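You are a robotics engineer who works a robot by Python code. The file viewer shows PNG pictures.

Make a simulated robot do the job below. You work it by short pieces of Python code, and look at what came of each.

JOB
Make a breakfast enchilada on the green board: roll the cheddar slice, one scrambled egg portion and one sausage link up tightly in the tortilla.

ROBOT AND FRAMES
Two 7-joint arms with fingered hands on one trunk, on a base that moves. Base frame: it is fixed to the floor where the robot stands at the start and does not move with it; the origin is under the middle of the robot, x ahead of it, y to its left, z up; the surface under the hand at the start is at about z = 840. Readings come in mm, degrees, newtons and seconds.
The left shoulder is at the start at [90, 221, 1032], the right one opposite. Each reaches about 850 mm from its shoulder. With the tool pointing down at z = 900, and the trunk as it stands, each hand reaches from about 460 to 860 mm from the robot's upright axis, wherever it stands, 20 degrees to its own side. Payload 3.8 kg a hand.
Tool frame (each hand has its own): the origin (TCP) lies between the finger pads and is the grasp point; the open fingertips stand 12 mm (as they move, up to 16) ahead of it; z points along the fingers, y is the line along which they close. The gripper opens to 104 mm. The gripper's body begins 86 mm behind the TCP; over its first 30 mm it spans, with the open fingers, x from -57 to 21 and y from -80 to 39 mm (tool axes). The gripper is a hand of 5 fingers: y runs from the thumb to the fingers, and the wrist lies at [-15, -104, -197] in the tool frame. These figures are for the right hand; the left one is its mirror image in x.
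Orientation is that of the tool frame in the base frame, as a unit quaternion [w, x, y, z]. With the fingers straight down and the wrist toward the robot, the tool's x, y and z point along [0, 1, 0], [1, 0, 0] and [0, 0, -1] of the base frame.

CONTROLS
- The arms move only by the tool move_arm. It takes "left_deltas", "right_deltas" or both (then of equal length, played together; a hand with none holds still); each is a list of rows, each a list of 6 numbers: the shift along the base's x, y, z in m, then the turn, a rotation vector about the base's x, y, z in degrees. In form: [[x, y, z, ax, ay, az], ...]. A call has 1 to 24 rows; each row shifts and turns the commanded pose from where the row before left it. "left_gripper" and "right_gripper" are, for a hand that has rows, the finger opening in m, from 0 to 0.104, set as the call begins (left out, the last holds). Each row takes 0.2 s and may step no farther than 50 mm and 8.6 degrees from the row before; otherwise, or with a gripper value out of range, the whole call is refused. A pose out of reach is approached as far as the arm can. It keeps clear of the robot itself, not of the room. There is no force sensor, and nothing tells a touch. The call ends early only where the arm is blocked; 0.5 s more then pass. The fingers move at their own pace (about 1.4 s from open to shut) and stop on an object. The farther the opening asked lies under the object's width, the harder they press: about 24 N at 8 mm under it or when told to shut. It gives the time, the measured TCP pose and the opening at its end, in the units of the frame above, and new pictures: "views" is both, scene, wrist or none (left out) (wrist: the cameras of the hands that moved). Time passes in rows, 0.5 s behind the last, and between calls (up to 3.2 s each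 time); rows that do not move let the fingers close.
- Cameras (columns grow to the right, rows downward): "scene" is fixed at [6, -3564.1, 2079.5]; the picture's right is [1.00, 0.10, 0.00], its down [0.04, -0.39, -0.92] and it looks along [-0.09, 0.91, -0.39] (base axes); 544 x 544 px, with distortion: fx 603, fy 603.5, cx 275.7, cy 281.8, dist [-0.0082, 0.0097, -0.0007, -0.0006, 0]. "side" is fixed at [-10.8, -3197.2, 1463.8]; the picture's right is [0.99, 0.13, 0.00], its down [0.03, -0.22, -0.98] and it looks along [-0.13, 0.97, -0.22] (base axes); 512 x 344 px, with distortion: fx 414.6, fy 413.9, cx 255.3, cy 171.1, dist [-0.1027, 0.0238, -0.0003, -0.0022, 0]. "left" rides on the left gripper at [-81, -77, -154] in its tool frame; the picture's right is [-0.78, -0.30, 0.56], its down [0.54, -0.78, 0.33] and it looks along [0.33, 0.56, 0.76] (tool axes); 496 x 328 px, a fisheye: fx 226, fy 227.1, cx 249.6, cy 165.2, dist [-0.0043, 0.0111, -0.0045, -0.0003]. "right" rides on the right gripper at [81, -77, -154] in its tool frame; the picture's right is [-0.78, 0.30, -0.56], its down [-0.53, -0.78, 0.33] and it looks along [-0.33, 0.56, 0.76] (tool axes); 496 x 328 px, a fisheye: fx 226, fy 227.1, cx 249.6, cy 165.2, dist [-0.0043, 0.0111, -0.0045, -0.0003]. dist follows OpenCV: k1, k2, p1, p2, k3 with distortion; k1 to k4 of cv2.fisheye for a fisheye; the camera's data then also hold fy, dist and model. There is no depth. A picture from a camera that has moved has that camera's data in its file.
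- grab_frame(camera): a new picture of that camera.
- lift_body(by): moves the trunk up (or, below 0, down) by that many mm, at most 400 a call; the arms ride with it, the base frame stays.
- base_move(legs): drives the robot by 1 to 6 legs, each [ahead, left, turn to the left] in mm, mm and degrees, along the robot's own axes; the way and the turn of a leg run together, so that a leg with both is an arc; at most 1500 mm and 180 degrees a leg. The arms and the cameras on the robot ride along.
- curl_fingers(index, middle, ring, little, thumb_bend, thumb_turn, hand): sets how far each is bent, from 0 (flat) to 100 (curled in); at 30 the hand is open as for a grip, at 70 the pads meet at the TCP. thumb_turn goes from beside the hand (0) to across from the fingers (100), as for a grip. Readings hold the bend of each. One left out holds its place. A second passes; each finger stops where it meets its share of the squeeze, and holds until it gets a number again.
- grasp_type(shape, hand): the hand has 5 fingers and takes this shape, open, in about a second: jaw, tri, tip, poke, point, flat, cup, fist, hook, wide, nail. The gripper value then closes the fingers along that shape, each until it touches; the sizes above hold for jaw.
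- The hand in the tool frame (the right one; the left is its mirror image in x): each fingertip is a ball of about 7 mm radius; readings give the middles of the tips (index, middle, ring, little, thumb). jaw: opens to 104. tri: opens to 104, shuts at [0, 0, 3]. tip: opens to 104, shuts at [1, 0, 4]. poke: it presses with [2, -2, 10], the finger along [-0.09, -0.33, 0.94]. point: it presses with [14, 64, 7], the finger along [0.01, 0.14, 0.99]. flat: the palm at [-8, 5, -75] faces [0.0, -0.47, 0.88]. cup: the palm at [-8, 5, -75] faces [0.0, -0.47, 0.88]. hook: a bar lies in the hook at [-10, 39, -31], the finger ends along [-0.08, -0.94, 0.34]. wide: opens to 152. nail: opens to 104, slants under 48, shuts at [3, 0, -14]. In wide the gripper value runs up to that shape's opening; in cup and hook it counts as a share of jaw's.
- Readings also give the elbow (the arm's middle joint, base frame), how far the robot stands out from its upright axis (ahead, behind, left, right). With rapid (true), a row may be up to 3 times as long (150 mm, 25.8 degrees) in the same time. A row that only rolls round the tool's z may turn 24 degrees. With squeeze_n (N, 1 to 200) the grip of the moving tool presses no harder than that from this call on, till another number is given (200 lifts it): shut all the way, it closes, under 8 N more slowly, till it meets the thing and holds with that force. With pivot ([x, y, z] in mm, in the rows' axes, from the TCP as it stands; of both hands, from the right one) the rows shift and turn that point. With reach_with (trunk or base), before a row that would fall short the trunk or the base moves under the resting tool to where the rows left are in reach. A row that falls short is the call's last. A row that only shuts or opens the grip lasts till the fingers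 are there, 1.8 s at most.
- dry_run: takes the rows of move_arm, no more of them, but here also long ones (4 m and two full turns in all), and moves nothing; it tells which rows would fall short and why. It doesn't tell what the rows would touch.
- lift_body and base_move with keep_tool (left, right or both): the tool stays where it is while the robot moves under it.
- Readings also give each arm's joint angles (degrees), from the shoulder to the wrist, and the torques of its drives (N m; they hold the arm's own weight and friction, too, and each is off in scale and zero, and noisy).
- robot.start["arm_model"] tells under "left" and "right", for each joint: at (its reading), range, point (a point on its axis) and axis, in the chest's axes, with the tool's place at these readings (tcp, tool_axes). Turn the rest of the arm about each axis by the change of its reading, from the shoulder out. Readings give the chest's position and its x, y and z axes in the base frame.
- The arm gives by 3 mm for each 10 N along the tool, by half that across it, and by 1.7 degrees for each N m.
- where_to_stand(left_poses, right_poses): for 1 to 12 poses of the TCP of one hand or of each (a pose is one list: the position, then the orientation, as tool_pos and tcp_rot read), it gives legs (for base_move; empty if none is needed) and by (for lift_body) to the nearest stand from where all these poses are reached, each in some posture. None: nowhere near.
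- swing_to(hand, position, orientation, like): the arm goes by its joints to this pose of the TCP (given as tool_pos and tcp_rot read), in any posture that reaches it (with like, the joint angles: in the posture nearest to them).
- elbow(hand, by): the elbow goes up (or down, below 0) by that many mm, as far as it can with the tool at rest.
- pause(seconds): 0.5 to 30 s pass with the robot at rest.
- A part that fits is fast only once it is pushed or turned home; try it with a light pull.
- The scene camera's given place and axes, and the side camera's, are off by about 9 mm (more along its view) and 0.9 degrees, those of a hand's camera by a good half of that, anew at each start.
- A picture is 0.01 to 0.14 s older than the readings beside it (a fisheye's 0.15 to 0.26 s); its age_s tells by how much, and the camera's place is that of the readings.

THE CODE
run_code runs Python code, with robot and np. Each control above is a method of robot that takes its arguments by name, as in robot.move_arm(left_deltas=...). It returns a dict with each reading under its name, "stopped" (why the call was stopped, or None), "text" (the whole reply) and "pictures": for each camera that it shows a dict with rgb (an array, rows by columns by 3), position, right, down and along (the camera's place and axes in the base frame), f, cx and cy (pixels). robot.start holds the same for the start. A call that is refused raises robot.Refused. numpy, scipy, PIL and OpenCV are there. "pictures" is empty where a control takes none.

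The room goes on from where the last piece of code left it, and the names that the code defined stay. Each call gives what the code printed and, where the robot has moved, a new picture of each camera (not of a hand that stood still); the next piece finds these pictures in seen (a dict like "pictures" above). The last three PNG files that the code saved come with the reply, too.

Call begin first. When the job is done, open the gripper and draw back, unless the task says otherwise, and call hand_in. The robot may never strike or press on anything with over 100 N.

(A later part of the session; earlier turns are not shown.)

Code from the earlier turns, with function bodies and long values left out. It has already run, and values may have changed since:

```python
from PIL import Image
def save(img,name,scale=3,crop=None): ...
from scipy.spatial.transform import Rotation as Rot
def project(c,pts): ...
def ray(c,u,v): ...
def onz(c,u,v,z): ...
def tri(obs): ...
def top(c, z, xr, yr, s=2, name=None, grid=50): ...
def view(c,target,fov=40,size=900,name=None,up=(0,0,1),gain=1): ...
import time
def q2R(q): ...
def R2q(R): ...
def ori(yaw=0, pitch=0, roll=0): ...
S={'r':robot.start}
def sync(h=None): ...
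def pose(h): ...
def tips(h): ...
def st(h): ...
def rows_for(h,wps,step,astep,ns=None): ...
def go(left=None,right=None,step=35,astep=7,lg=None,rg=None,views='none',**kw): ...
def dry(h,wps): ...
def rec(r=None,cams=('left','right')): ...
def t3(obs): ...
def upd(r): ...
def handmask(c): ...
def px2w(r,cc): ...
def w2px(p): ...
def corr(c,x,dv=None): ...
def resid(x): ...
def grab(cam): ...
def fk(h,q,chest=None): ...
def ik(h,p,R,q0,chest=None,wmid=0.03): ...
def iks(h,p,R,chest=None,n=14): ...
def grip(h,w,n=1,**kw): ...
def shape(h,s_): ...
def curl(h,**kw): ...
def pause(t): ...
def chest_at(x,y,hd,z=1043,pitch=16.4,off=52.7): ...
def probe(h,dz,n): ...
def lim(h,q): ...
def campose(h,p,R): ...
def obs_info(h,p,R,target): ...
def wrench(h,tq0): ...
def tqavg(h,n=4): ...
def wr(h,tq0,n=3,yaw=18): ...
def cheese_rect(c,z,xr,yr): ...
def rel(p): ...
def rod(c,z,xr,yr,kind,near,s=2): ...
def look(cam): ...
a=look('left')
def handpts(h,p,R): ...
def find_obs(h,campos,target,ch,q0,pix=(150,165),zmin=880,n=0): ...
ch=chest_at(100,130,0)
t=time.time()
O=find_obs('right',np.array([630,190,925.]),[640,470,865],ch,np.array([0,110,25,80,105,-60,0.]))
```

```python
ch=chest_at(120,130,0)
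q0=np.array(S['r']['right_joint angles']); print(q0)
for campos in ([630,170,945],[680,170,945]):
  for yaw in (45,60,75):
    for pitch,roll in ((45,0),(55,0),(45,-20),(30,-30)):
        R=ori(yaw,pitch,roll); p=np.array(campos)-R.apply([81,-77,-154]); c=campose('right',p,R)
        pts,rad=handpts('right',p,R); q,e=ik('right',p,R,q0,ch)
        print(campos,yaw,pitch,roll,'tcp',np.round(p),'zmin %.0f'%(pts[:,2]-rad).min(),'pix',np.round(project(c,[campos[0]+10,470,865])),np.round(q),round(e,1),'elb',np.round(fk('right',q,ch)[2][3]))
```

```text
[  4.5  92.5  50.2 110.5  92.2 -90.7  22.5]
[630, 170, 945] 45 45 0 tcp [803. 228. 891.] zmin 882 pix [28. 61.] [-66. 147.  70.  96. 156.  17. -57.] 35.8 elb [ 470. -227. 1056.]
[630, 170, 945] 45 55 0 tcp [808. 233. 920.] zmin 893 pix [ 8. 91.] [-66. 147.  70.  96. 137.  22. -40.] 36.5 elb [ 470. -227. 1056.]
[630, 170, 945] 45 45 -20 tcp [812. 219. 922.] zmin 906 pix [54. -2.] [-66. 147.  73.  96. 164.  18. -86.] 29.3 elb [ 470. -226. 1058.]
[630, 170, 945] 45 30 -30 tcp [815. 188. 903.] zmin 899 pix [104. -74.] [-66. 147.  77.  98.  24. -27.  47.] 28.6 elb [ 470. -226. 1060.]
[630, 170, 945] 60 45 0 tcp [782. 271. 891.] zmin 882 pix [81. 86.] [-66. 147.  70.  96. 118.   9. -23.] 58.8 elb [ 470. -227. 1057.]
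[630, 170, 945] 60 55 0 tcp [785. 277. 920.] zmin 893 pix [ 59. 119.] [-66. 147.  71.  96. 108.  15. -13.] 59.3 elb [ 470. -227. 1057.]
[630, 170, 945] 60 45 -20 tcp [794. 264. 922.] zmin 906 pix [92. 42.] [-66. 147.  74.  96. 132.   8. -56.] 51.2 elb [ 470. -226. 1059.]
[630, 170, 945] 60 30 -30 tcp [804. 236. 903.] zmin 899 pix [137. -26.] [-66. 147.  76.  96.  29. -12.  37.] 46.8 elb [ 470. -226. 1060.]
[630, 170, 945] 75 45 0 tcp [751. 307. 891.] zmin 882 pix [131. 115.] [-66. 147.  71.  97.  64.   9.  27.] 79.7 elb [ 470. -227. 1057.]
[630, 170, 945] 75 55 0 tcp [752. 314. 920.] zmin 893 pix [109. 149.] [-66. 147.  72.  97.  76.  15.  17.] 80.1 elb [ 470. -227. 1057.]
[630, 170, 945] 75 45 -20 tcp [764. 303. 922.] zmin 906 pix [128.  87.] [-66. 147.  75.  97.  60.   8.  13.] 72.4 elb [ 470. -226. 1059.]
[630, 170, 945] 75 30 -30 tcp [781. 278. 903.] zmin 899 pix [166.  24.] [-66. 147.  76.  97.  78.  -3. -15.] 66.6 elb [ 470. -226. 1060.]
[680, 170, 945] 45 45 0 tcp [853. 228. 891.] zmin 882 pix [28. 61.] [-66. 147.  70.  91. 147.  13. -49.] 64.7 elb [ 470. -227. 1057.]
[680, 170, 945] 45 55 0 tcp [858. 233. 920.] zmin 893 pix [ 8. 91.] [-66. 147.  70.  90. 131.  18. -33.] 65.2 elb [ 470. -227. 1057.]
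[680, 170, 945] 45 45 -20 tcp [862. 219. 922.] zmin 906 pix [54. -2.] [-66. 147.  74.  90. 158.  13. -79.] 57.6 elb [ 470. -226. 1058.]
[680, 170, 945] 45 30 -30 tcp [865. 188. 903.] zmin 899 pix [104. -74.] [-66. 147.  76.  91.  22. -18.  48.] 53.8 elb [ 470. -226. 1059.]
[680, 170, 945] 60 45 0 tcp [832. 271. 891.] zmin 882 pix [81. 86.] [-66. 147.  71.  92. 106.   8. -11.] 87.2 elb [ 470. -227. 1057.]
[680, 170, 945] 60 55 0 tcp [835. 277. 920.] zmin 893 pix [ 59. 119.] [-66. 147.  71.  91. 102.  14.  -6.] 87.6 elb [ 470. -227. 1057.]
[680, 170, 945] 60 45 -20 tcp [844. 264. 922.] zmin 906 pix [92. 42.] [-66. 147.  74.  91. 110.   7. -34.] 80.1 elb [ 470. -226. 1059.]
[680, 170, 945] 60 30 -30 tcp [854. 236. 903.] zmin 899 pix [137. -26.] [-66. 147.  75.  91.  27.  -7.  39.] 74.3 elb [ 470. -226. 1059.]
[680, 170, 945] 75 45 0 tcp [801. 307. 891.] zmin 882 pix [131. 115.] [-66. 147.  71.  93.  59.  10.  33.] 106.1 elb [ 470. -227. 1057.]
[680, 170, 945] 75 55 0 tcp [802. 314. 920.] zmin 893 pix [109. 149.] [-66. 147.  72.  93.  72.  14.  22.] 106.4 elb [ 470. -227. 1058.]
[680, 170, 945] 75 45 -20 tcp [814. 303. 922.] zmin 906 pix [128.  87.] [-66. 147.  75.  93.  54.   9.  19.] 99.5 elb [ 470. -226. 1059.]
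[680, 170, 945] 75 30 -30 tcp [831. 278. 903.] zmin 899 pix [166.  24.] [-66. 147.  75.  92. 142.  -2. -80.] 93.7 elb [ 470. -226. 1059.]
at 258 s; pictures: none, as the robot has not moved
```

```python
qB=np.array([100,30,-75,90,60,-50,50.]); qC=np.array([110,30,-75,90,-100,60,-100.])
for stand in [(120,130,0),(110,200,10)]:
  ch=chest_at(*stand); print(stand)
  for campos in ([630,170,945],[700,170,945]):
    for yaw,pitch,roll in ((75,50,0),(90,50,0),(90,40,-20)):
        R=ori(yaw,pitch,roll); p=np.array(campos)-R.apply([81,-77,-154]); c=campose('right',p,R)
        pts,rad=handpts('right',p,R)
        for q0 in (qB,qC):
            q,e=ik('right',p,R,q0,ch)
            print(campos,yaw,pitch,roll,'tcp',np.round(p),'zmin %.0f'%(pts[:,2]-rad).min(),'pix',np.round(project(c,[campos[0]+10,470,865])),np.round(q),round(e,1),'elb',np.round(fk('right',q,ch)[2][3]))
  for p,R in [([585,470,862],ori(2,10)),([565,470,862],ori(2,30)),([630,470,920],ori(2,-10)),([690,470,885],ori(2,-50)),([760,470,885],ori(2,-50))]:
    for q0 in (np.array([0,110,25,80,105,-60,0.]),qB):
        q,e=ik('left',np.array(p,float),R,q0,ch); print('  ',p,np.round(q),round(e,1),fk('left',q,ch)[2][3])
```

```text
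(120, 130, 0)
[630, 170, 945] 75 50 0 tcp [752. 311. 905.] zmin 891 pix [119. 132.] [ 71.   7. -48.  71. 104. -37. -57.] 0.0 elb [ 461. -107.  879.]
[630, 170, 945] 75 50 0 tcp [752. 311. 905.] zmin 891 pix [119. 132.] [ 113.   14. -114.   71. -132.  -27. -129.] 0.0 elb [ 500. -137. 1052.]
[630, 170, 945] 90 50 0 tcp [711. 337. 905.] zmin 891 pix [168. 163.] [ 73.   1. -45.  62. 112. -53. -69.] 0.0 elb [467. -74. 889.]
[630, 170, 945] 90 50 0 tcp [711. 337. 905.] zmin 891 pix [168. 163.] [ 115.    6. -120.   62. -138.  -44. -118.] 0.0 elb [ 503.  -98. 1060.]
[630, 170, 945] 90 40 -20 tcp [730. 328. 908.] zmin 898 pix [174. 117.] [ 85.   9. -62.  68. 116. -43. -77.] 0.0 elb [ 488. -110.  936.]
[630, 170, 945] 90 40 -20 tcp [730. 328. 908.] zmin 898 pix [174. 117.] [ 123.    7. -124.   68. -142.  -35. -130.] 0.0 elb [ 497. -102. 1098.]
[700, 170, 945] 75 50 0 tcp [822. 311. 905.] zmin 891 pix [119. 132.] [ 82.  -5. -40.  39. 113. -48. -77.] 0.0 elb [483. -46. 932.]
[700, 170, 945] 75 50 0 tcp [822. 311. 905.] zmin 891 pix [119. 132.] [ 109.   -0. -121.   39. -139.  -42. -112.] 0.0 elb [ 503.  -64. 1032.]
[700, 170, 945] 90 50 0 tcp [781. 337. 905.] zmin 891 pix [168. 163.] [ 94. -15. -48.  11. 132. -66. -93.] 2.6 elb [485.   7. 994.]
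[700, 170, 945] 90 50 0 tcp [781. 337. 905.] zmin 891 pix [168. 163.] [ 102.  -15. -122.   11. -149.  -65. -100.] 2.6 elb [485.   7. 995.]
[700, 170, 945] 90 40 -20 tcp [800. 328. 908.] zmin 898 pix [174. 117.] [ 90.  -9. -46.  31. 112. -59. -94.] 0.0 elb [491. -26. 973.]
[700, 170, 945] 90 40 -20 tcp [800. 328. 908.] zmin 898 pix [174. 117.] [ 113.   -7. -128.   31. -148.  -52. -117.] 0.0 elb [ 497.  -30. 1047.]
   [585, 470, 862] [-13.  63.  39. 140.  54. -73.  33.] 0.0 [173.9 619.3 918.7]
   [585, 470, 862] [ 75. 108. -61. 140.  60. -47.  52.] 0.0 [ 160.5  636.3 1079.3]
   [565, 470, 862] [-28.  44.  48. 144.  52. -46.  17.] 26.0 [ 87.  569.2 879.6]
   [565, 470, 862] [ 131.  126. -119.  144.   48.  -35.   33.] 26.0 [ 78.8 602.1 956.5]
   [630, 470, 920] [  0. 108.  25. 114.  94. -68.  36.] 0.0 [ 264.4  625.3 1121.7]
   [630, 470, 920] [101.  81. -68. 114.  81. -84.  35.] 0.0 [ 285.   634.9 1037. ]
   [690, 470, 885] [-51. 143.  55.  53. 119. -97.  10.] 0.0 [ 445.3  509.5 1109.6]
   [690, 470, 885] [ 118.   41. -102.   53.  103. -105.   13.] 0.0 [ 446.2  520.9 1075.3]
   [760, 470, 885] [ -66.  147.   87.   38.   94. -101.    7.] 29.1 [ 469.7  485.3 1065.1]
   [760, 470, 885] [ 112.   18.  -90.   11.   87. -105.   -5.] 17.7 [ 496.1  412.9 1062.5]
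(110, 200, 10)
[630, 170, 945] 75 50 0 tcp [752. 311. 905.] zmin 891 pix [119. 132.] [101.  45. -96.  88.  13.  23.  71.] 0.0 elb [ 493. -145. 1009.]
[630, 170, 945] 75 50 0 tcp [752. 311. 905.] zmin 891 pix [119. 132.] [ 115.   42. -116.   88. -138.  -27. -129.] 0.0 elb [ 499. -134. 1056.]
[630, 170, 945] 90 50 0 tcp [711. 337. 905.] zmin 891 pix [168. 163.] [ 65.  26. -40.  81. 119. -52. -65.] 0.0 elb [473. -75. 872.]
[630, 170, 945] 90 50 0 tcp [711. 337. 905.] zmin 891 pix [168. 163.] [ 119.   34. -122.   81. -143.  -43. -121.] 0.0 elb [ 512. -100. 1071.]
[630, 170, 945] 90 40 -20 tcp [730. 328. 908.] zmin 898 pix [174. 117.] [ 78.  36. -56.  86. 121. -43. -75.] 0.0 elb [ 490. -111.  928.]
[630, 170, 945] 90 40 -20 tcp [730. 328. 908.] zmin 898 pix [174. 117.] [ 127.   34. -127.   86. -148.  -34. -132.] 0.0 elb [ 503. -103. 1107.]
[700, 170, 945] 75 50 0 tcp [822. 311. 905.] zmin 891 pix [119. 132.] [ 90.  33. -75.  64. -18.  35.  92.] 0.0 elb [509. -92. 965.]
[700, 170, 945] 75 50 0 tcp [822. 311. 905.] zmin 891 pix [119. 132.] [ 115.   30. -121.   64. -139.  -39. -119.] 0.0 elb [ 520.  -78. 1056.]
[700, 170, 945] 90 50 0 tcp [781. 337. 905.] zmin 891 pix [168. 163.] [ 75.  16. -36.  55. 119. -63. -74.] 0.0 elb [501. -20. 904.]
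[700, 170, 945] 90 50 0 tcp [781. 337. 905.] zmin 891 pix [168. 163.] [ 114.   23. -124.   55. -144.  -55. -113.] 0.0 elb [ 528.  -42. 1054.]
[700, 170, 945] 90 40 -20 tcp [800. 328. 908.] zmin 898 pix [174. 117.] [ 93.  29. -73.  62. -36.  47.  86.] 0.0 elb [518. -71. 978.]
[700, 170, 945] 90 40 -20 tcp [800. 328. 908.] zmin 898 pix [174. 117.] [ 122.   24. -129.   62. -149.  -46. -126.] 0.0 elb [ 521.  -51. 1090.]
   [585, 470, 862] [-20. 117.  35. 136.  53. -50.  77.] 0.0 [ 223.4  700.3 1137.1]
   [585, 470, 862] [ 85.  72. -67. 136.  49. -70.  59.] 0.0 [ 223.3  718.6 1001.6]
   [565, 470, 862] [-46.  98.  51. 144.  19. -51.  82.] 21.7 [ 176.2  726.2 1045.8]
   [565, 470, 862] [ 19.  57.  -9. 144.  23. -63.  45.] 21.7 [155.3 679.9 872.7]
   [630, 470, 920] [-32. 130.  57. 108.  95. -64.  46.] 0.0 [ 288.5  665.8 1158.1]
   [630, 470, 920] [114.  55. -83. 108.  79. -83.  45.] 0.0 [ 310.4  684.3 1061.7]
   [690, 470, 885] [-66. 147.  89.  65.  99. -95.  27.] 45.1 [ 392.6  610.5 1066.1]
   [690, 470, 885] [ 113.    9.  -94.   26.   98. -107.    9.] 0.0 [ 445.5  498.6 1063.4]
   [760, 470, 885] [-66. 147.  89.  63.  98. -85.  25.] 86.2 [ 392.6  610.5 1066. ]
   [760, 470, 885] [113.   0. -91.  11.  92. -99.   3.] 41.2 [ 451.8  457.1 1064.6]
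at 258 s; pictures: none, as the robot has not moved
```

```python
go(left=([640,470,1000],ori(2,0)))
shape('right','fist')
r=upd(robot.base_move(legs=[[-35,125,0]])); sync(); print(r['robot x, y, heading']); st('right'); st('left')
R=ori(60,35); p=np.array([680,130,1060.])
for q0 in (np.array([113,14,-114,71,48,27,51.]),np.array([100,30,-75,90,60,-50,50.]),qC):
    q,e=ik('right',p,R,q0); print(q,e,fk('right',q)[2][3])
```

```text
[129.7, 120.8, -0.1]
right pos [ 592.2 -278.9 1059.7] err [0. 0. 0.] rerr [0. 0. 0.] w 0.0 bend [100.0, 100.0, 100.0, 100.0, 86.0, 85.0]
left pos [605.8 593.4 999.7] err [0. 0. 0.] rerr [0. 0. 0.] w 87.1 bend [37.0, 37.0, 95.0, 96.0, 36.0, 98.0]
[ 153.1   46.7 -122.7  110.4  -30.    14.1  148.4] 0.014485538559685745 [ 374.3 -294.5 1180.3]
[ 89.9  42.7 -48.3 110.4  85.6 -50.6   2.6] 0.0011765080463595244 [ 439.2 -281.3  985.8]
[ 105.1   49.6  -66.6  112.   -90.    39.4 -172. ] 6.453179255659685 [ 423.4 -304.1 1039.2]
at 263 s; pictures: scene, right, left, side
```

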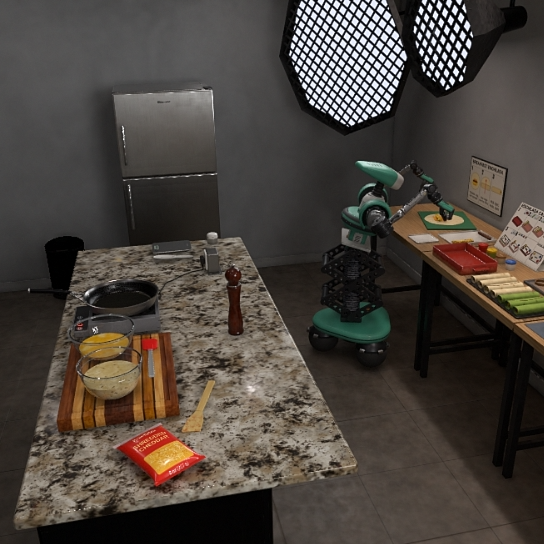

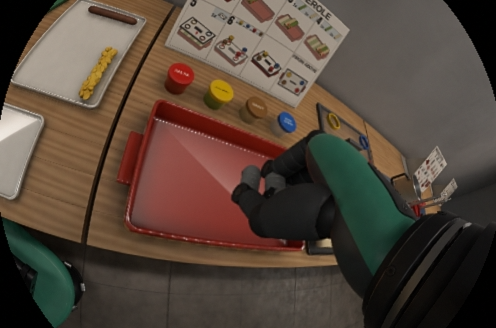

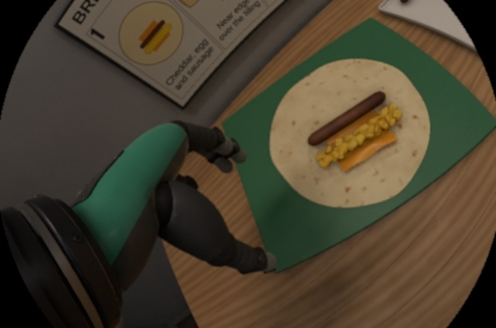

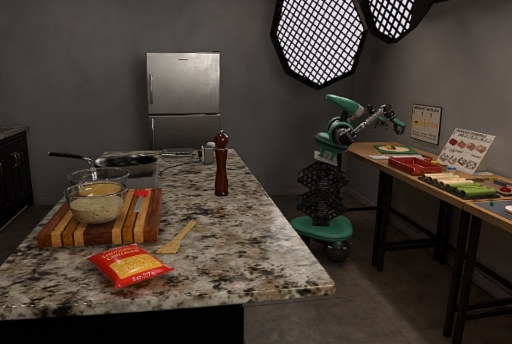

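```python
go(right=([560,-150,1110],None))
r=upd(robot.swing_to(hand='right',position=[720,250,1080],orientation=R2q(ori(75,50)),like=[113,25,-114,85,48,27,51])); sync(); print(r['right_joint angles'],r['right_elbow']); st('right')
dry('right',[([745,300,960],None),([745,300,910],None)])
```

```text
[137.2, 26.1, -116.9, 87.1, 42.0, 24.2, 74.0] [455.2, -203.8, 1165.5]
right pos [ 719.3  250.1 1078.5] err [0. 0. 0.] rerr [0. 0. 0.] w 0.0 bend [100.0, 100.0, 100.0, 100.0, 86.0, 85.0]
every row is in reach
right fingertips at the last pose, as now bent (base frame): [[728.0, 255.0, 945.0], [742.0, 250.0, 943.0], [756.0, 241.0, 944.0], [766.0, 235.0, 947.0], [726.0, 302.0, 938.0]]
at 270 s; pictures: scene, right, side
```

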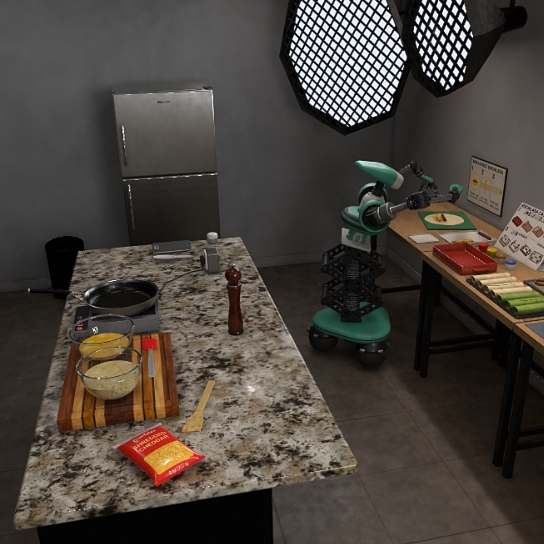

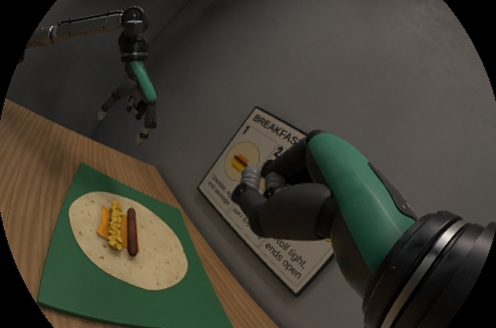

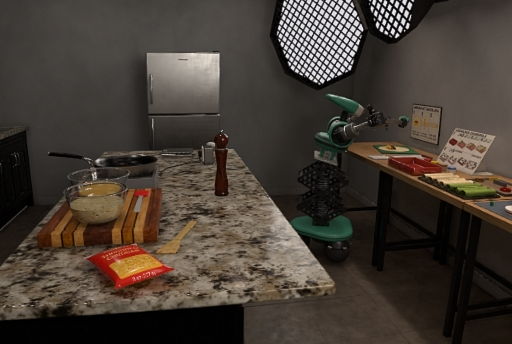

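```python
go(right=([735,330,960],ori(78,50)),step=25); print(S['r']['right_elbow'],S['r']['right_joint angles'])
go(right=([725,340,915],None),step=15); print(S['r']['right_elbow'],S['r']['right_joint angles']); st('right')
grip('left',60)
go(left=([588,470,910],ori(2,8)),step=25); st('left'); print(S['r']['left_joint angles'],S['r']['left_elbow'])
def both(tx=640,fov=50,name='a.png',tz=875,crop=(160,50,440,328),ty=470):
    pause(0.5); cr=grab('right'); cl=grab('left'); S['cr']=cr; S['cl']=cl
    view(cr,[tx,ty,tz],fov,1000,None,gain=1.25)
    im=view(cr,[tx,ty,tz],fov,1100,None,gain=1.3)[200:850]
    Image.fromarray(im).save(name); save(np.clip(cl['rgb']*1.25,0,255).astype(np.uint8),'l_'+name,3.5,crop)
both()
```

```text
[503.6, -136.3, 1083.3] [118.3, 12.4, -111.9, 73.3, 43.4, 24.6, 60.4]
[504.7, -135.1, 1048.2] [111.3, 12.2, -109.0, 73.9, 42.8, 22.5, 54.0]
right pos [725.2 339.6 915.8] err [ 0.2 -0.4  0.8] rerr [ 0.1 -0.1 -0.1] w 0.0 bend [100.0, 100.0, 100.0, 100.0, 86.0, 85.0]
left pos [586.9 470.3 910.1] err [-1.1  0.3  0.1] rerr [0.3 0.1 0.2] w 59.3 bend [47.0, 47.0, 95.0, 96.0, 48.0, 99.0]
[0.9, 63.4, 38.5, 138.2, 61.3, -85.0, 30.8] [212.6, 615.5, 916.0]
at 277 s; pictures: scene, right, left, side, a.png, l_a.png
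```

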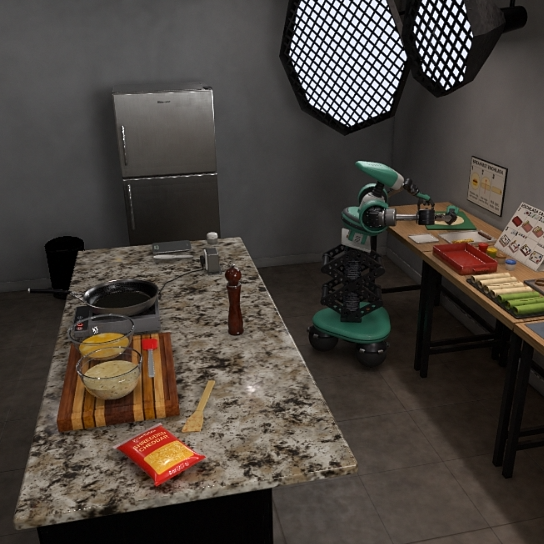

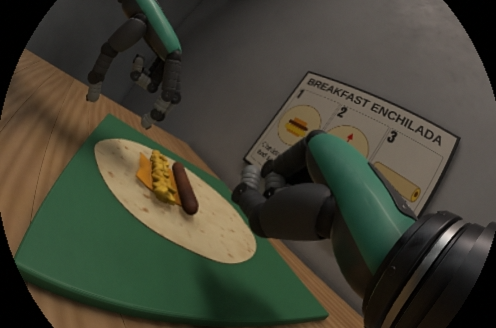

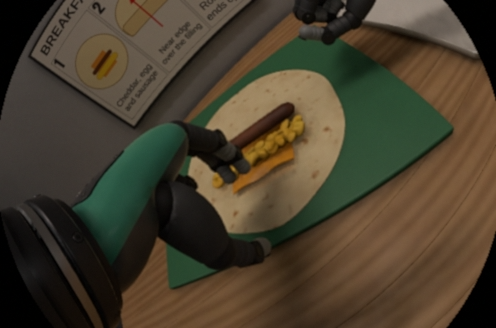

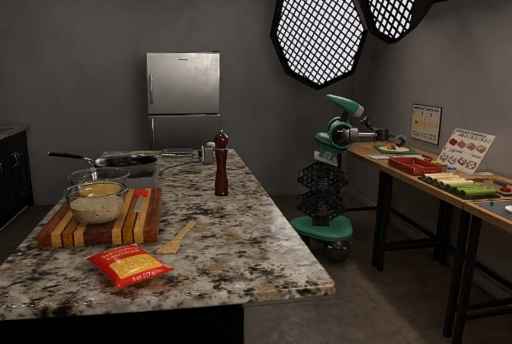

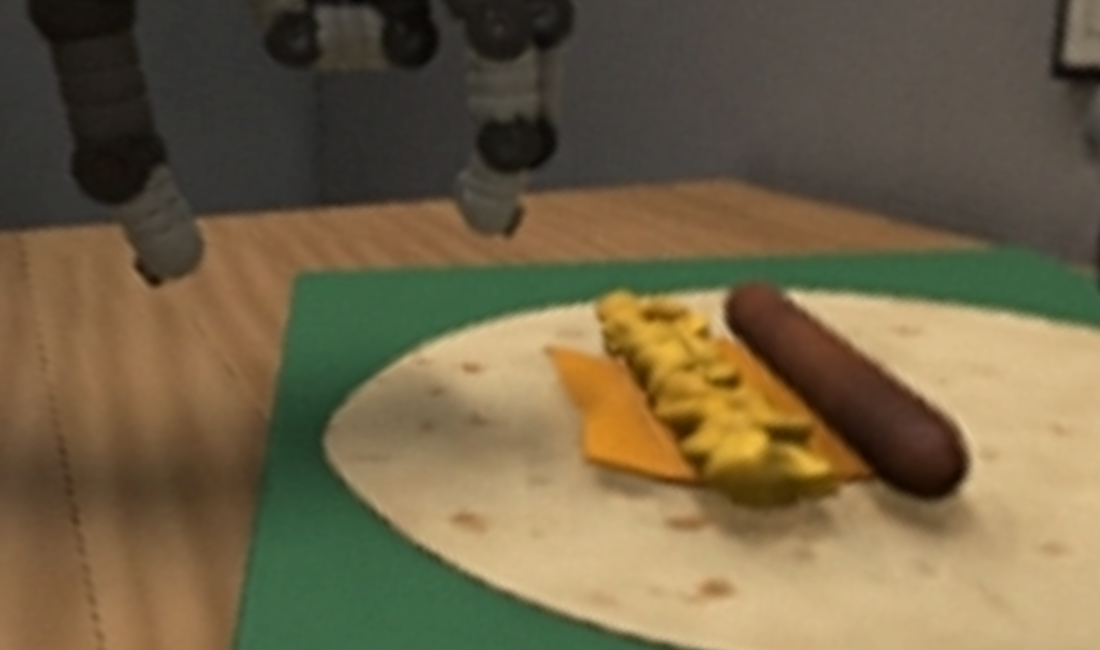

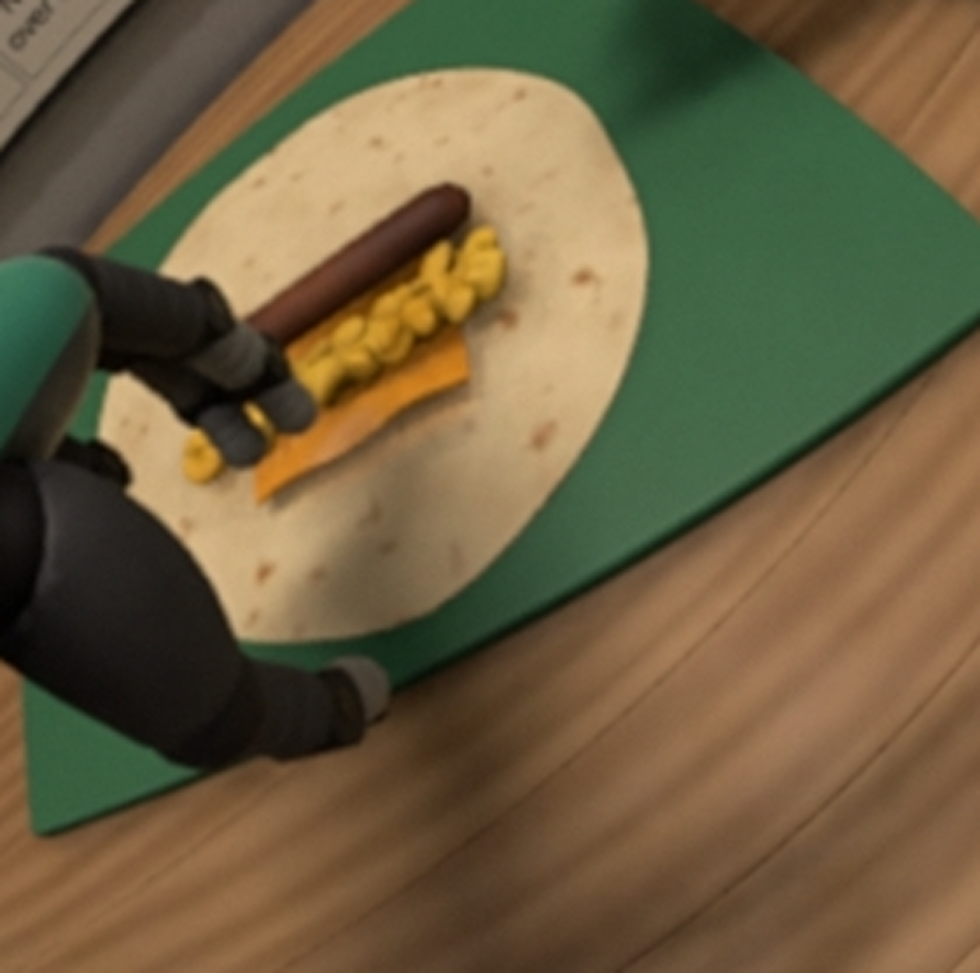

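```python
r=upd(robot.base_move(legs=[[-60,0,0]],keep_tool='both')); print(r['robot x, y, heading']); st('left'); st('right'); sync()
r=upd(robot.elbow(hand='left',by=100)); print(r['left_elbow'],r['left_joint angles'],r['right_elbow'],r['right_joint angles']); sync()
go(left=([586,470,878],ori(2,7)),step=12); print(r['left_elbow'])
tq0=tqavg('left',3)
probe('left',-3,6)
print(tips('left')[[0,1,4]],S['r']['left_elbow'])
both(600)
```

```text
[65.4, 122.7, -0.5]
left pos [587.1 470.2 910.6] err [-0.9  0.2  0.6] rerr [0.2 0.3 0.2] w 59.3 bend [47.0, 47.0, 95.0, 96.0, 48.0, 99.0]
right pos [725.2 340.2 915.9] err [0.2 0.2 0.9] rerr [ 0.1 -0.1 -0.1] w 0.0 bend [100.0, 100.0, 100.0, 100.0, 86.0, 85.0]
STOPPED: left hand out of reach, approached as far as the arm can: row 1
[175.5, 640.1, 1029.7] [-24.6, 86.1, 52.1, 126.6, 66.4, -65.1, 40.4] [446.5, -77.8, 1046.0] [110.3, 0.9, -115.7, 49.1, 38.9, 36.1, 65.8]
[175.5, 640.1, 1029.7]
cmd 875.0 meas 873.0 tipz [872.8 873.6 865.4] bend [47.0, 47.0, 48.0] tq [5.17, 11.27, 13.08, -0.05, -0.66, 0.73, -0.1]
cmd 872.0 meas 869.5 tipz [869.3 870.  861.9] bend [47.0, 47.0, 48.0] tq [5.15, 9.69, 12.81, 0.57, -0.66, 0.73, -0.08]
cmd 869.0 meas 867.9 tipz [867.7 868.4 860.3] bend [47.0, 47.0, 48.0] tq [5.39, 9.79, 12.88, 0.34, -0.75, 0.68, -0.13]
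cmd 866.0 meas 864.0 tipz [863.8 864.5 856.4] bend [47.0, 47.0, 48.0] tq [5.41, 9.75, 12.71, -0.18, -0.61, 0.7, -0.06]
cmd 863.0 meas 861.1 tipz [860.9 861.6 853.5] bend [47.0, 47.0, 48.0] tq [5.65, 9.73, 12.84, 0.55, -0.68, 0.69, -0.08]
cmd 860.0 meas 860.2 tipz [860.1 860.9 852.5] bend [47.0, 47.0, 48.0] tq [4.01, 9.44, 10.53, 0.28, -0.47, 0.46, -0.11]
[[624.3 461.3 860.1]
 [624.  479.2 860.9]
 [549.7 468.1 852.5]] [172.2, 637.8, 1017.4]
at 287 s; pictures: scene, left, side, a.png, l_a.png
```

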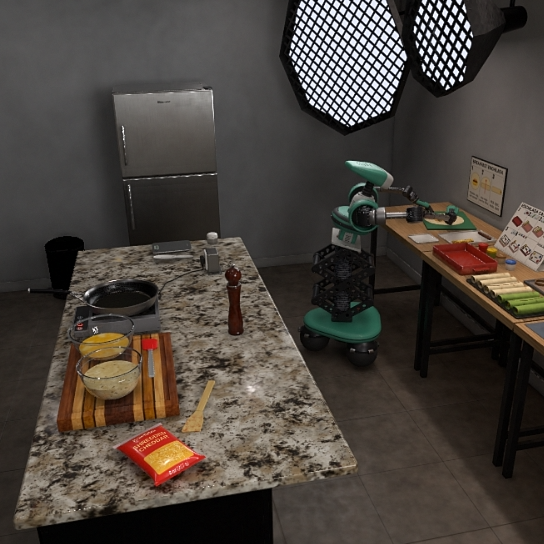

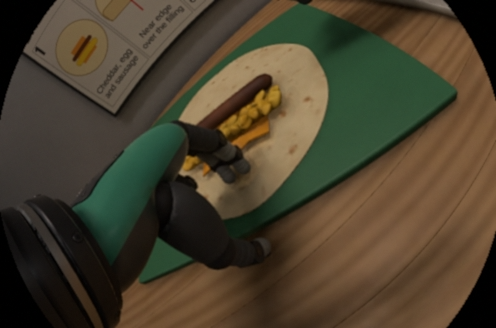

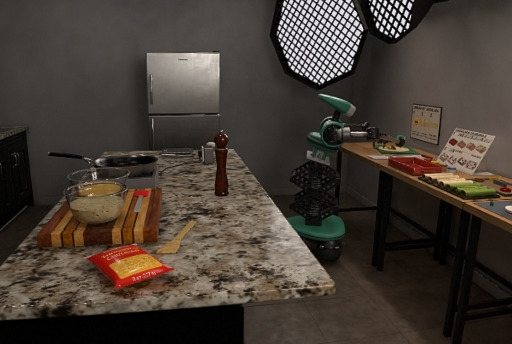

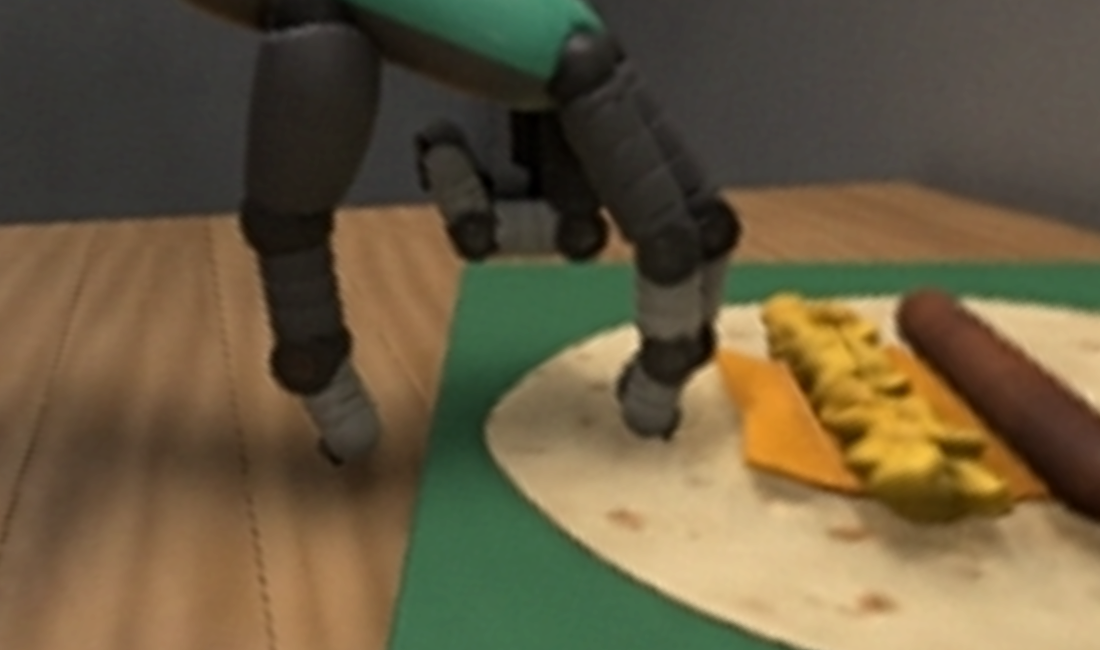

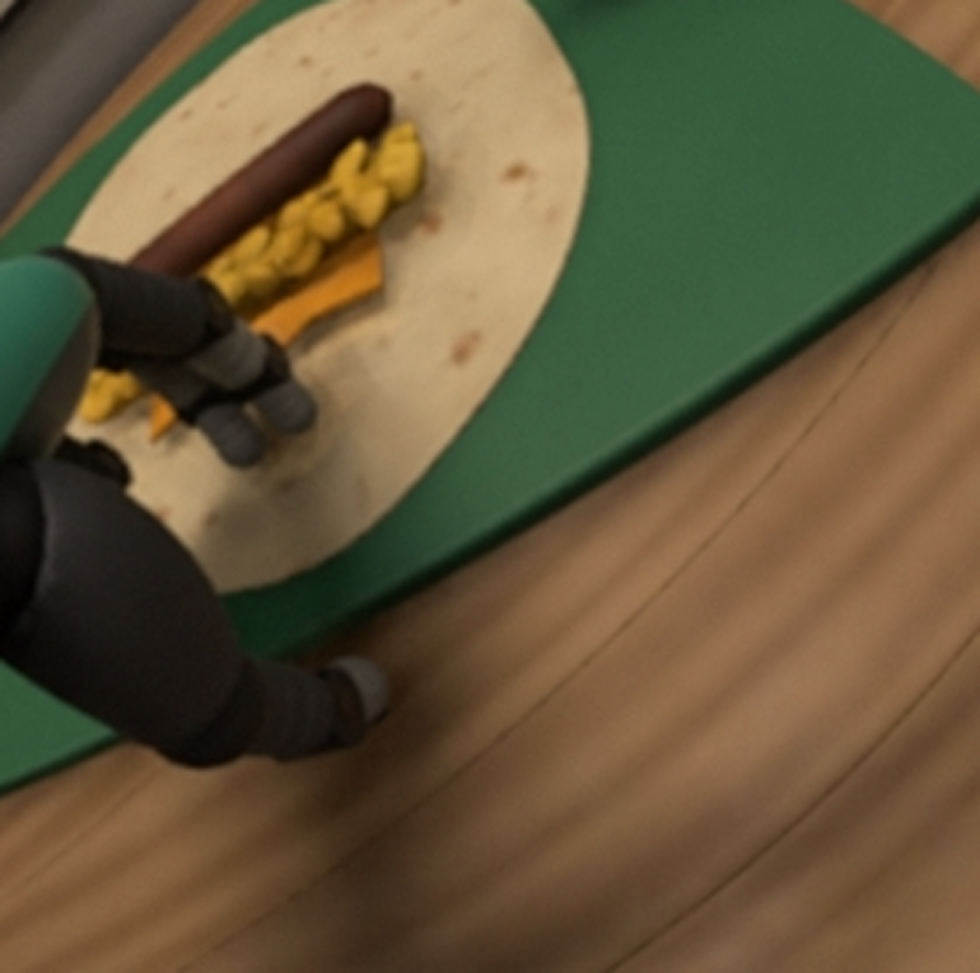

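```python
go(left=([586,470,859],None)); wr('left',tq0,yaw=2)
go(left=([555,469,859],None),step=3); wr('left',tq0,yaw=2); print(tips('left')[[0,1,4]])
both(590)
```

```text
F [-0.8 -0.5  6.6] M [0.06, 0.25, -0.02] cop fwd -37
F [ 1.   1.1 11. ] M [-0.05, 0.58, -0.11] cop fwd -54
[[593.1 460.7 859.2]
 [592.1 478.7 860.9]
 [518.5 467.3 851.1]]
at 294 s; pictures: scene, left, side, a.png, l_a.png
```

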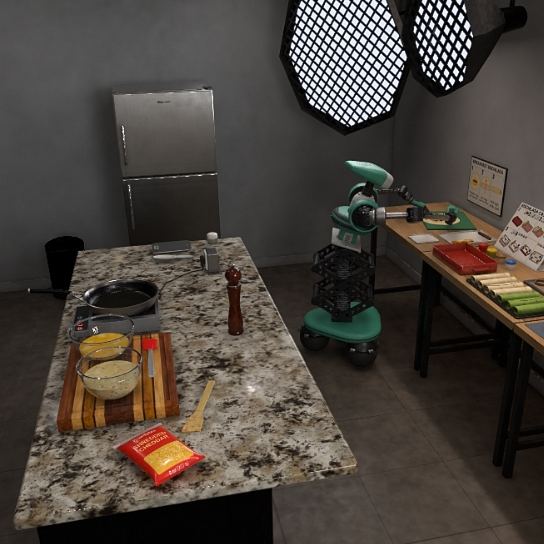

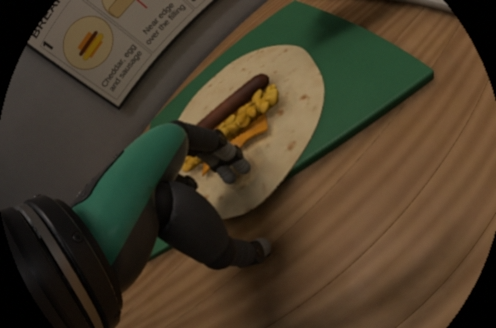

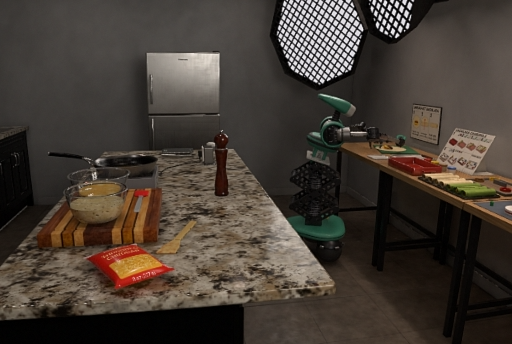

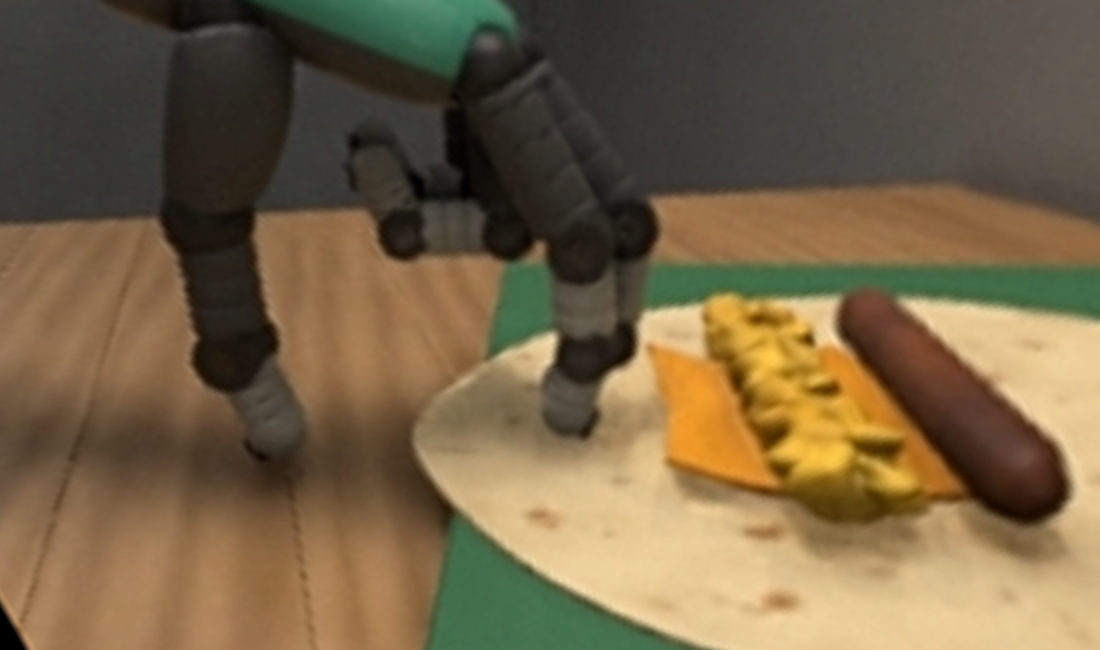

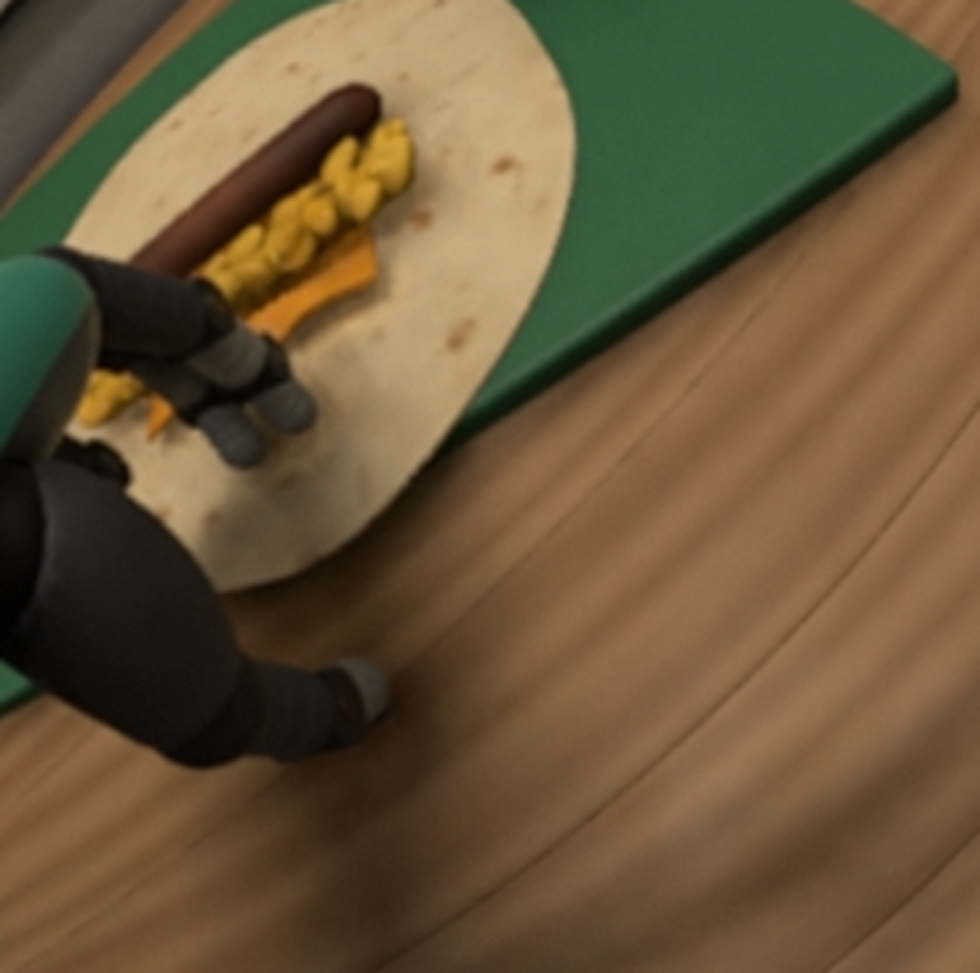

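```python
Y0=469.; YAW=2
def ft_pose(F,T,y=None):
    # F,T: (x,z) of finger-tip and thumb-tip centres -> tcp, R, opening
    F=np.array(F,float);T=np.array(T,float); v=F-T; L=np.linalg.norm(v); w=L-14.6
    th=np.degrees(np.arctan2(v[1],v[0]))+np.degrees(np.arcsin(1.5/L)); R=ori(YAW,th)
    p=np.array([F[0],Y0 if y is None else y,F[1]])-R.apply([0,L/2,4.0])
    return p,R,w,th
def ft(F,T,step=4,astep=4,setw=True,y=None):
    p,R,w,th=ft_pose(F,T,y); go(left=(p,R),lg=max(w,0) if setw else None,step=step,astep=astep)
    t=tips('left'); print('th %.1f w %.1f/%.1f'%(th,w,S['r']['left_grip_width']),'I',t[0][[0,2]],'M',t[1][[0,2]],'T',t[4][[0,2]],'dz %.1f'%(pose('left')[0][2]-p[2]),'tq',S['r']['left_joint torques'][4:])
go(left=([555,469,868],None),step=4)
top(look('left'),852,(520,860),(300,650),2.6,'b.png',25)
grip('left',29,squeeze_n=6)
ft((586,868),(543,860),setw=False); ft((586,861),(543,853),setw=False); ft((586,860),(543,852),setw=False)
both(580,35,tz=865)
```

```text
th 12.5 w 29.1/27.3 I [585.7 865.2] M [585.6 866.2] T [542.7 857.6] dz -2.0 tq [-0.73, 0.72, -0.06]
th 12.5 w 29.1/27.6 I [586.8 860.6] M [586.7 861.7] T [543.8 853. ] dz 0.4 tq [-0.51, 0.49, -0.07]
th 12.5 w 29.1/27.5 I [587.  860.5] M [587.1 860.7] T [544.1 852.7] dz 1.2 tq [-0.35, 0.28, -0.12]
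at 300 s; pictures: scene, left, side, b.png, a.png, l_a.png
```

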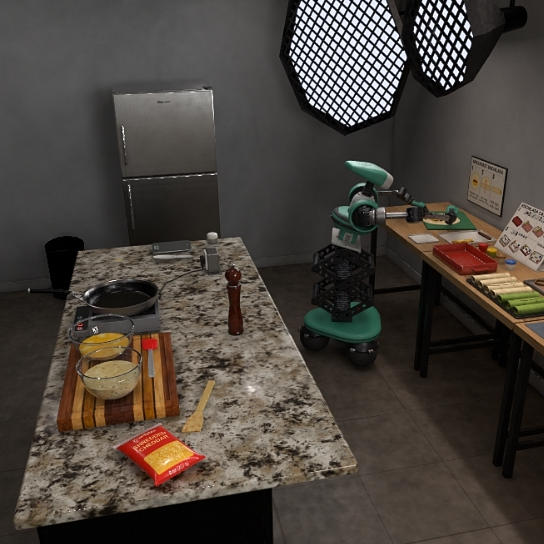

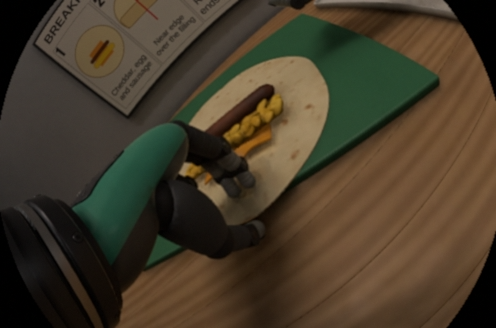

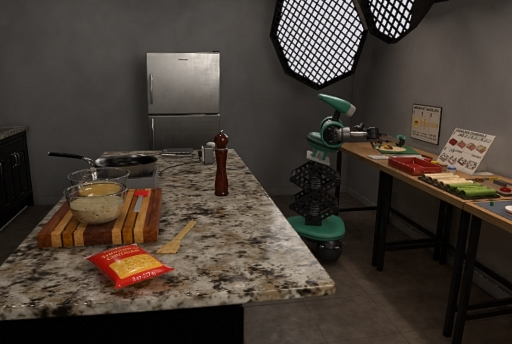

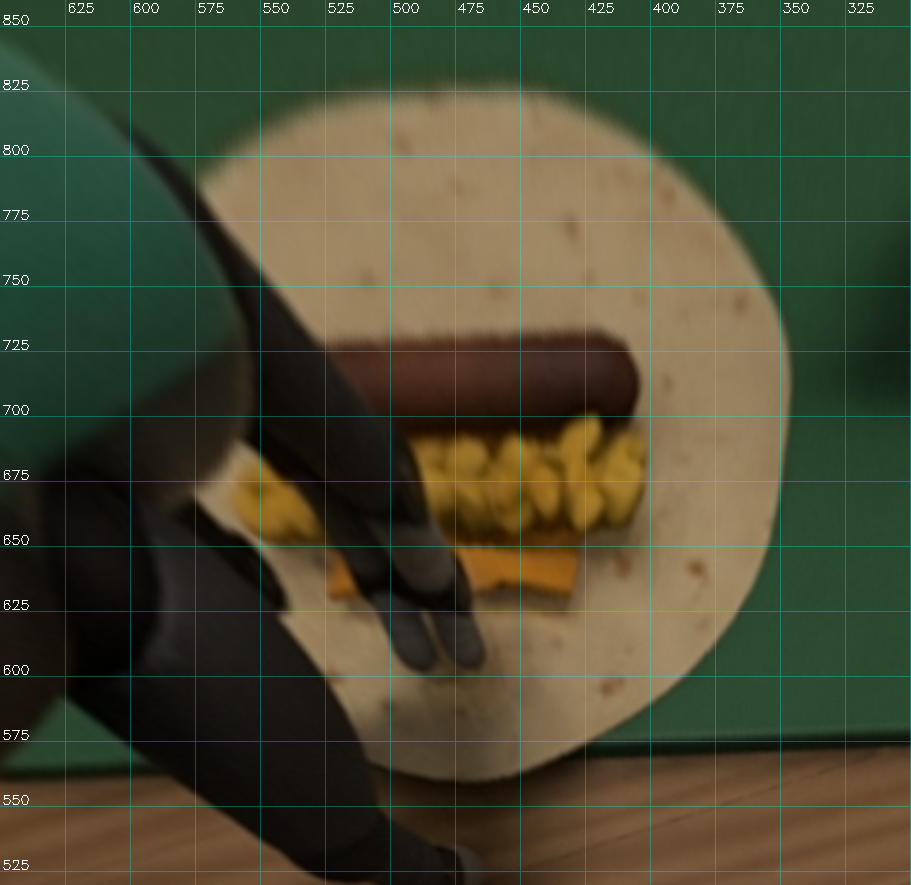

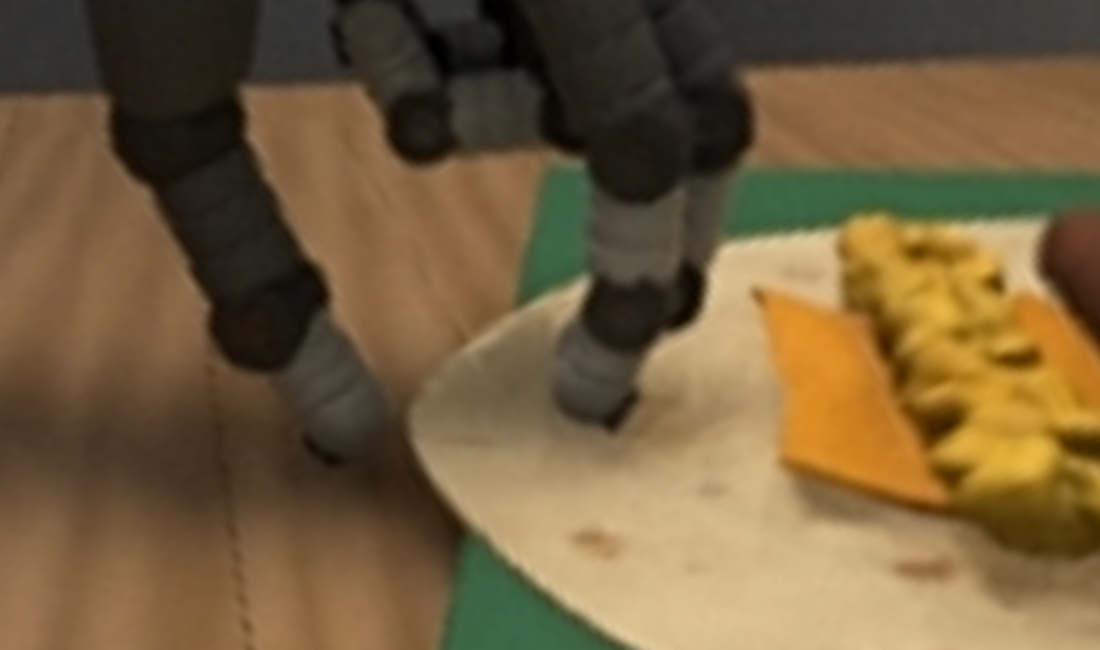

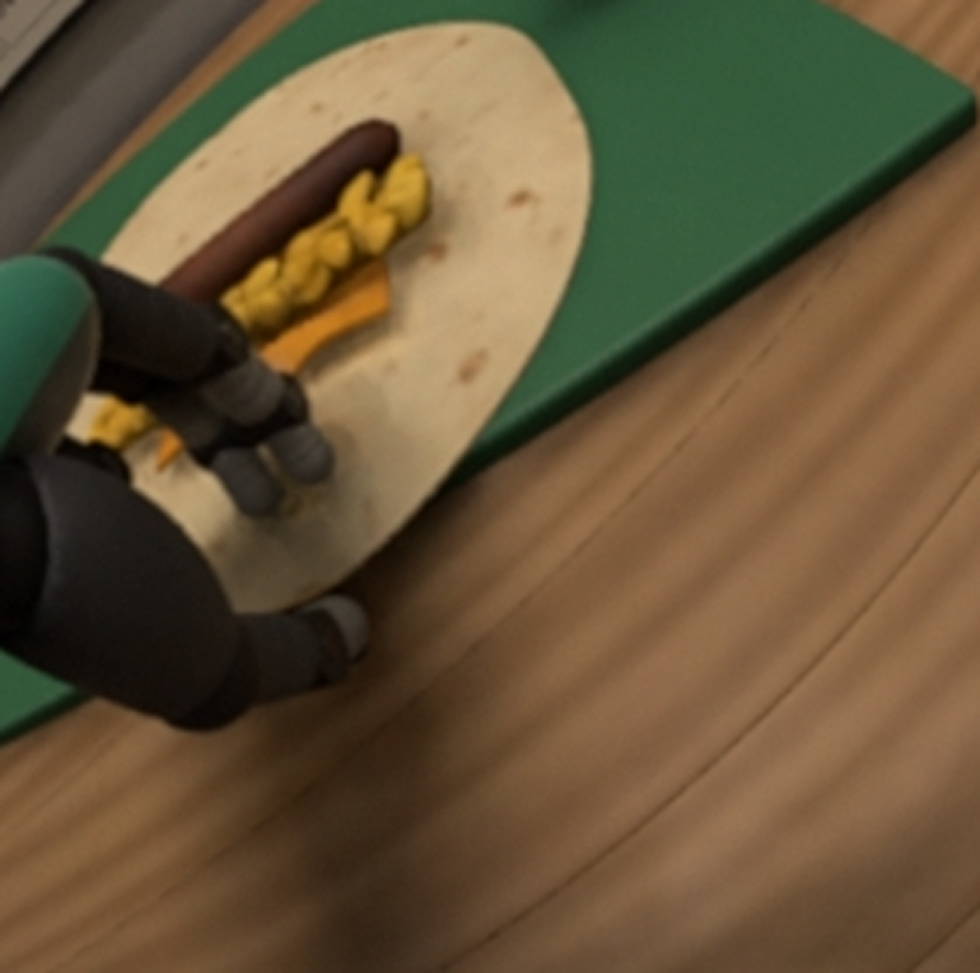

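```python
def strip(ims,name,cols=2):
    while len(ims)%cols: ims.append(np.zeros_like(ims[0]))
    Image.fromarray(np.vstack([np.hstack(ims[i:i+cols]) for i in range(0,len(ims),cols)])).save(name)
def side(tx,tz=870,fov=32,size=700,ty=470):
    pause(0.5); S['cr']=grab('right'); return view(S['cr'],[tx,ty,tz],fov,size,None,gain=1.3)[int(size*.15):int(size*.85)]
ims=[]
ft((586,860.5),(549.5,851.5)); ims.append(side(580))
ft((587.5,861),(554.5,858)); ims.append(side(580))
strip(ims,'a.png')
```

```text
th 16.1 w 23.0/25.2 I [588.2 860.8] M [585.2 861.7] T [549.6 851. ] dz -0.2 tq [-0.58, 0.54, -0.08]
th 7.8 w 18.5/18.6 I [586.7 862.1] M [585.6 861.6] T [557.2 858.7] dz -0.1 tq [-0.36, 0.28, -0.15]
at 303 s; pictures: scene, left, side, a.png
```

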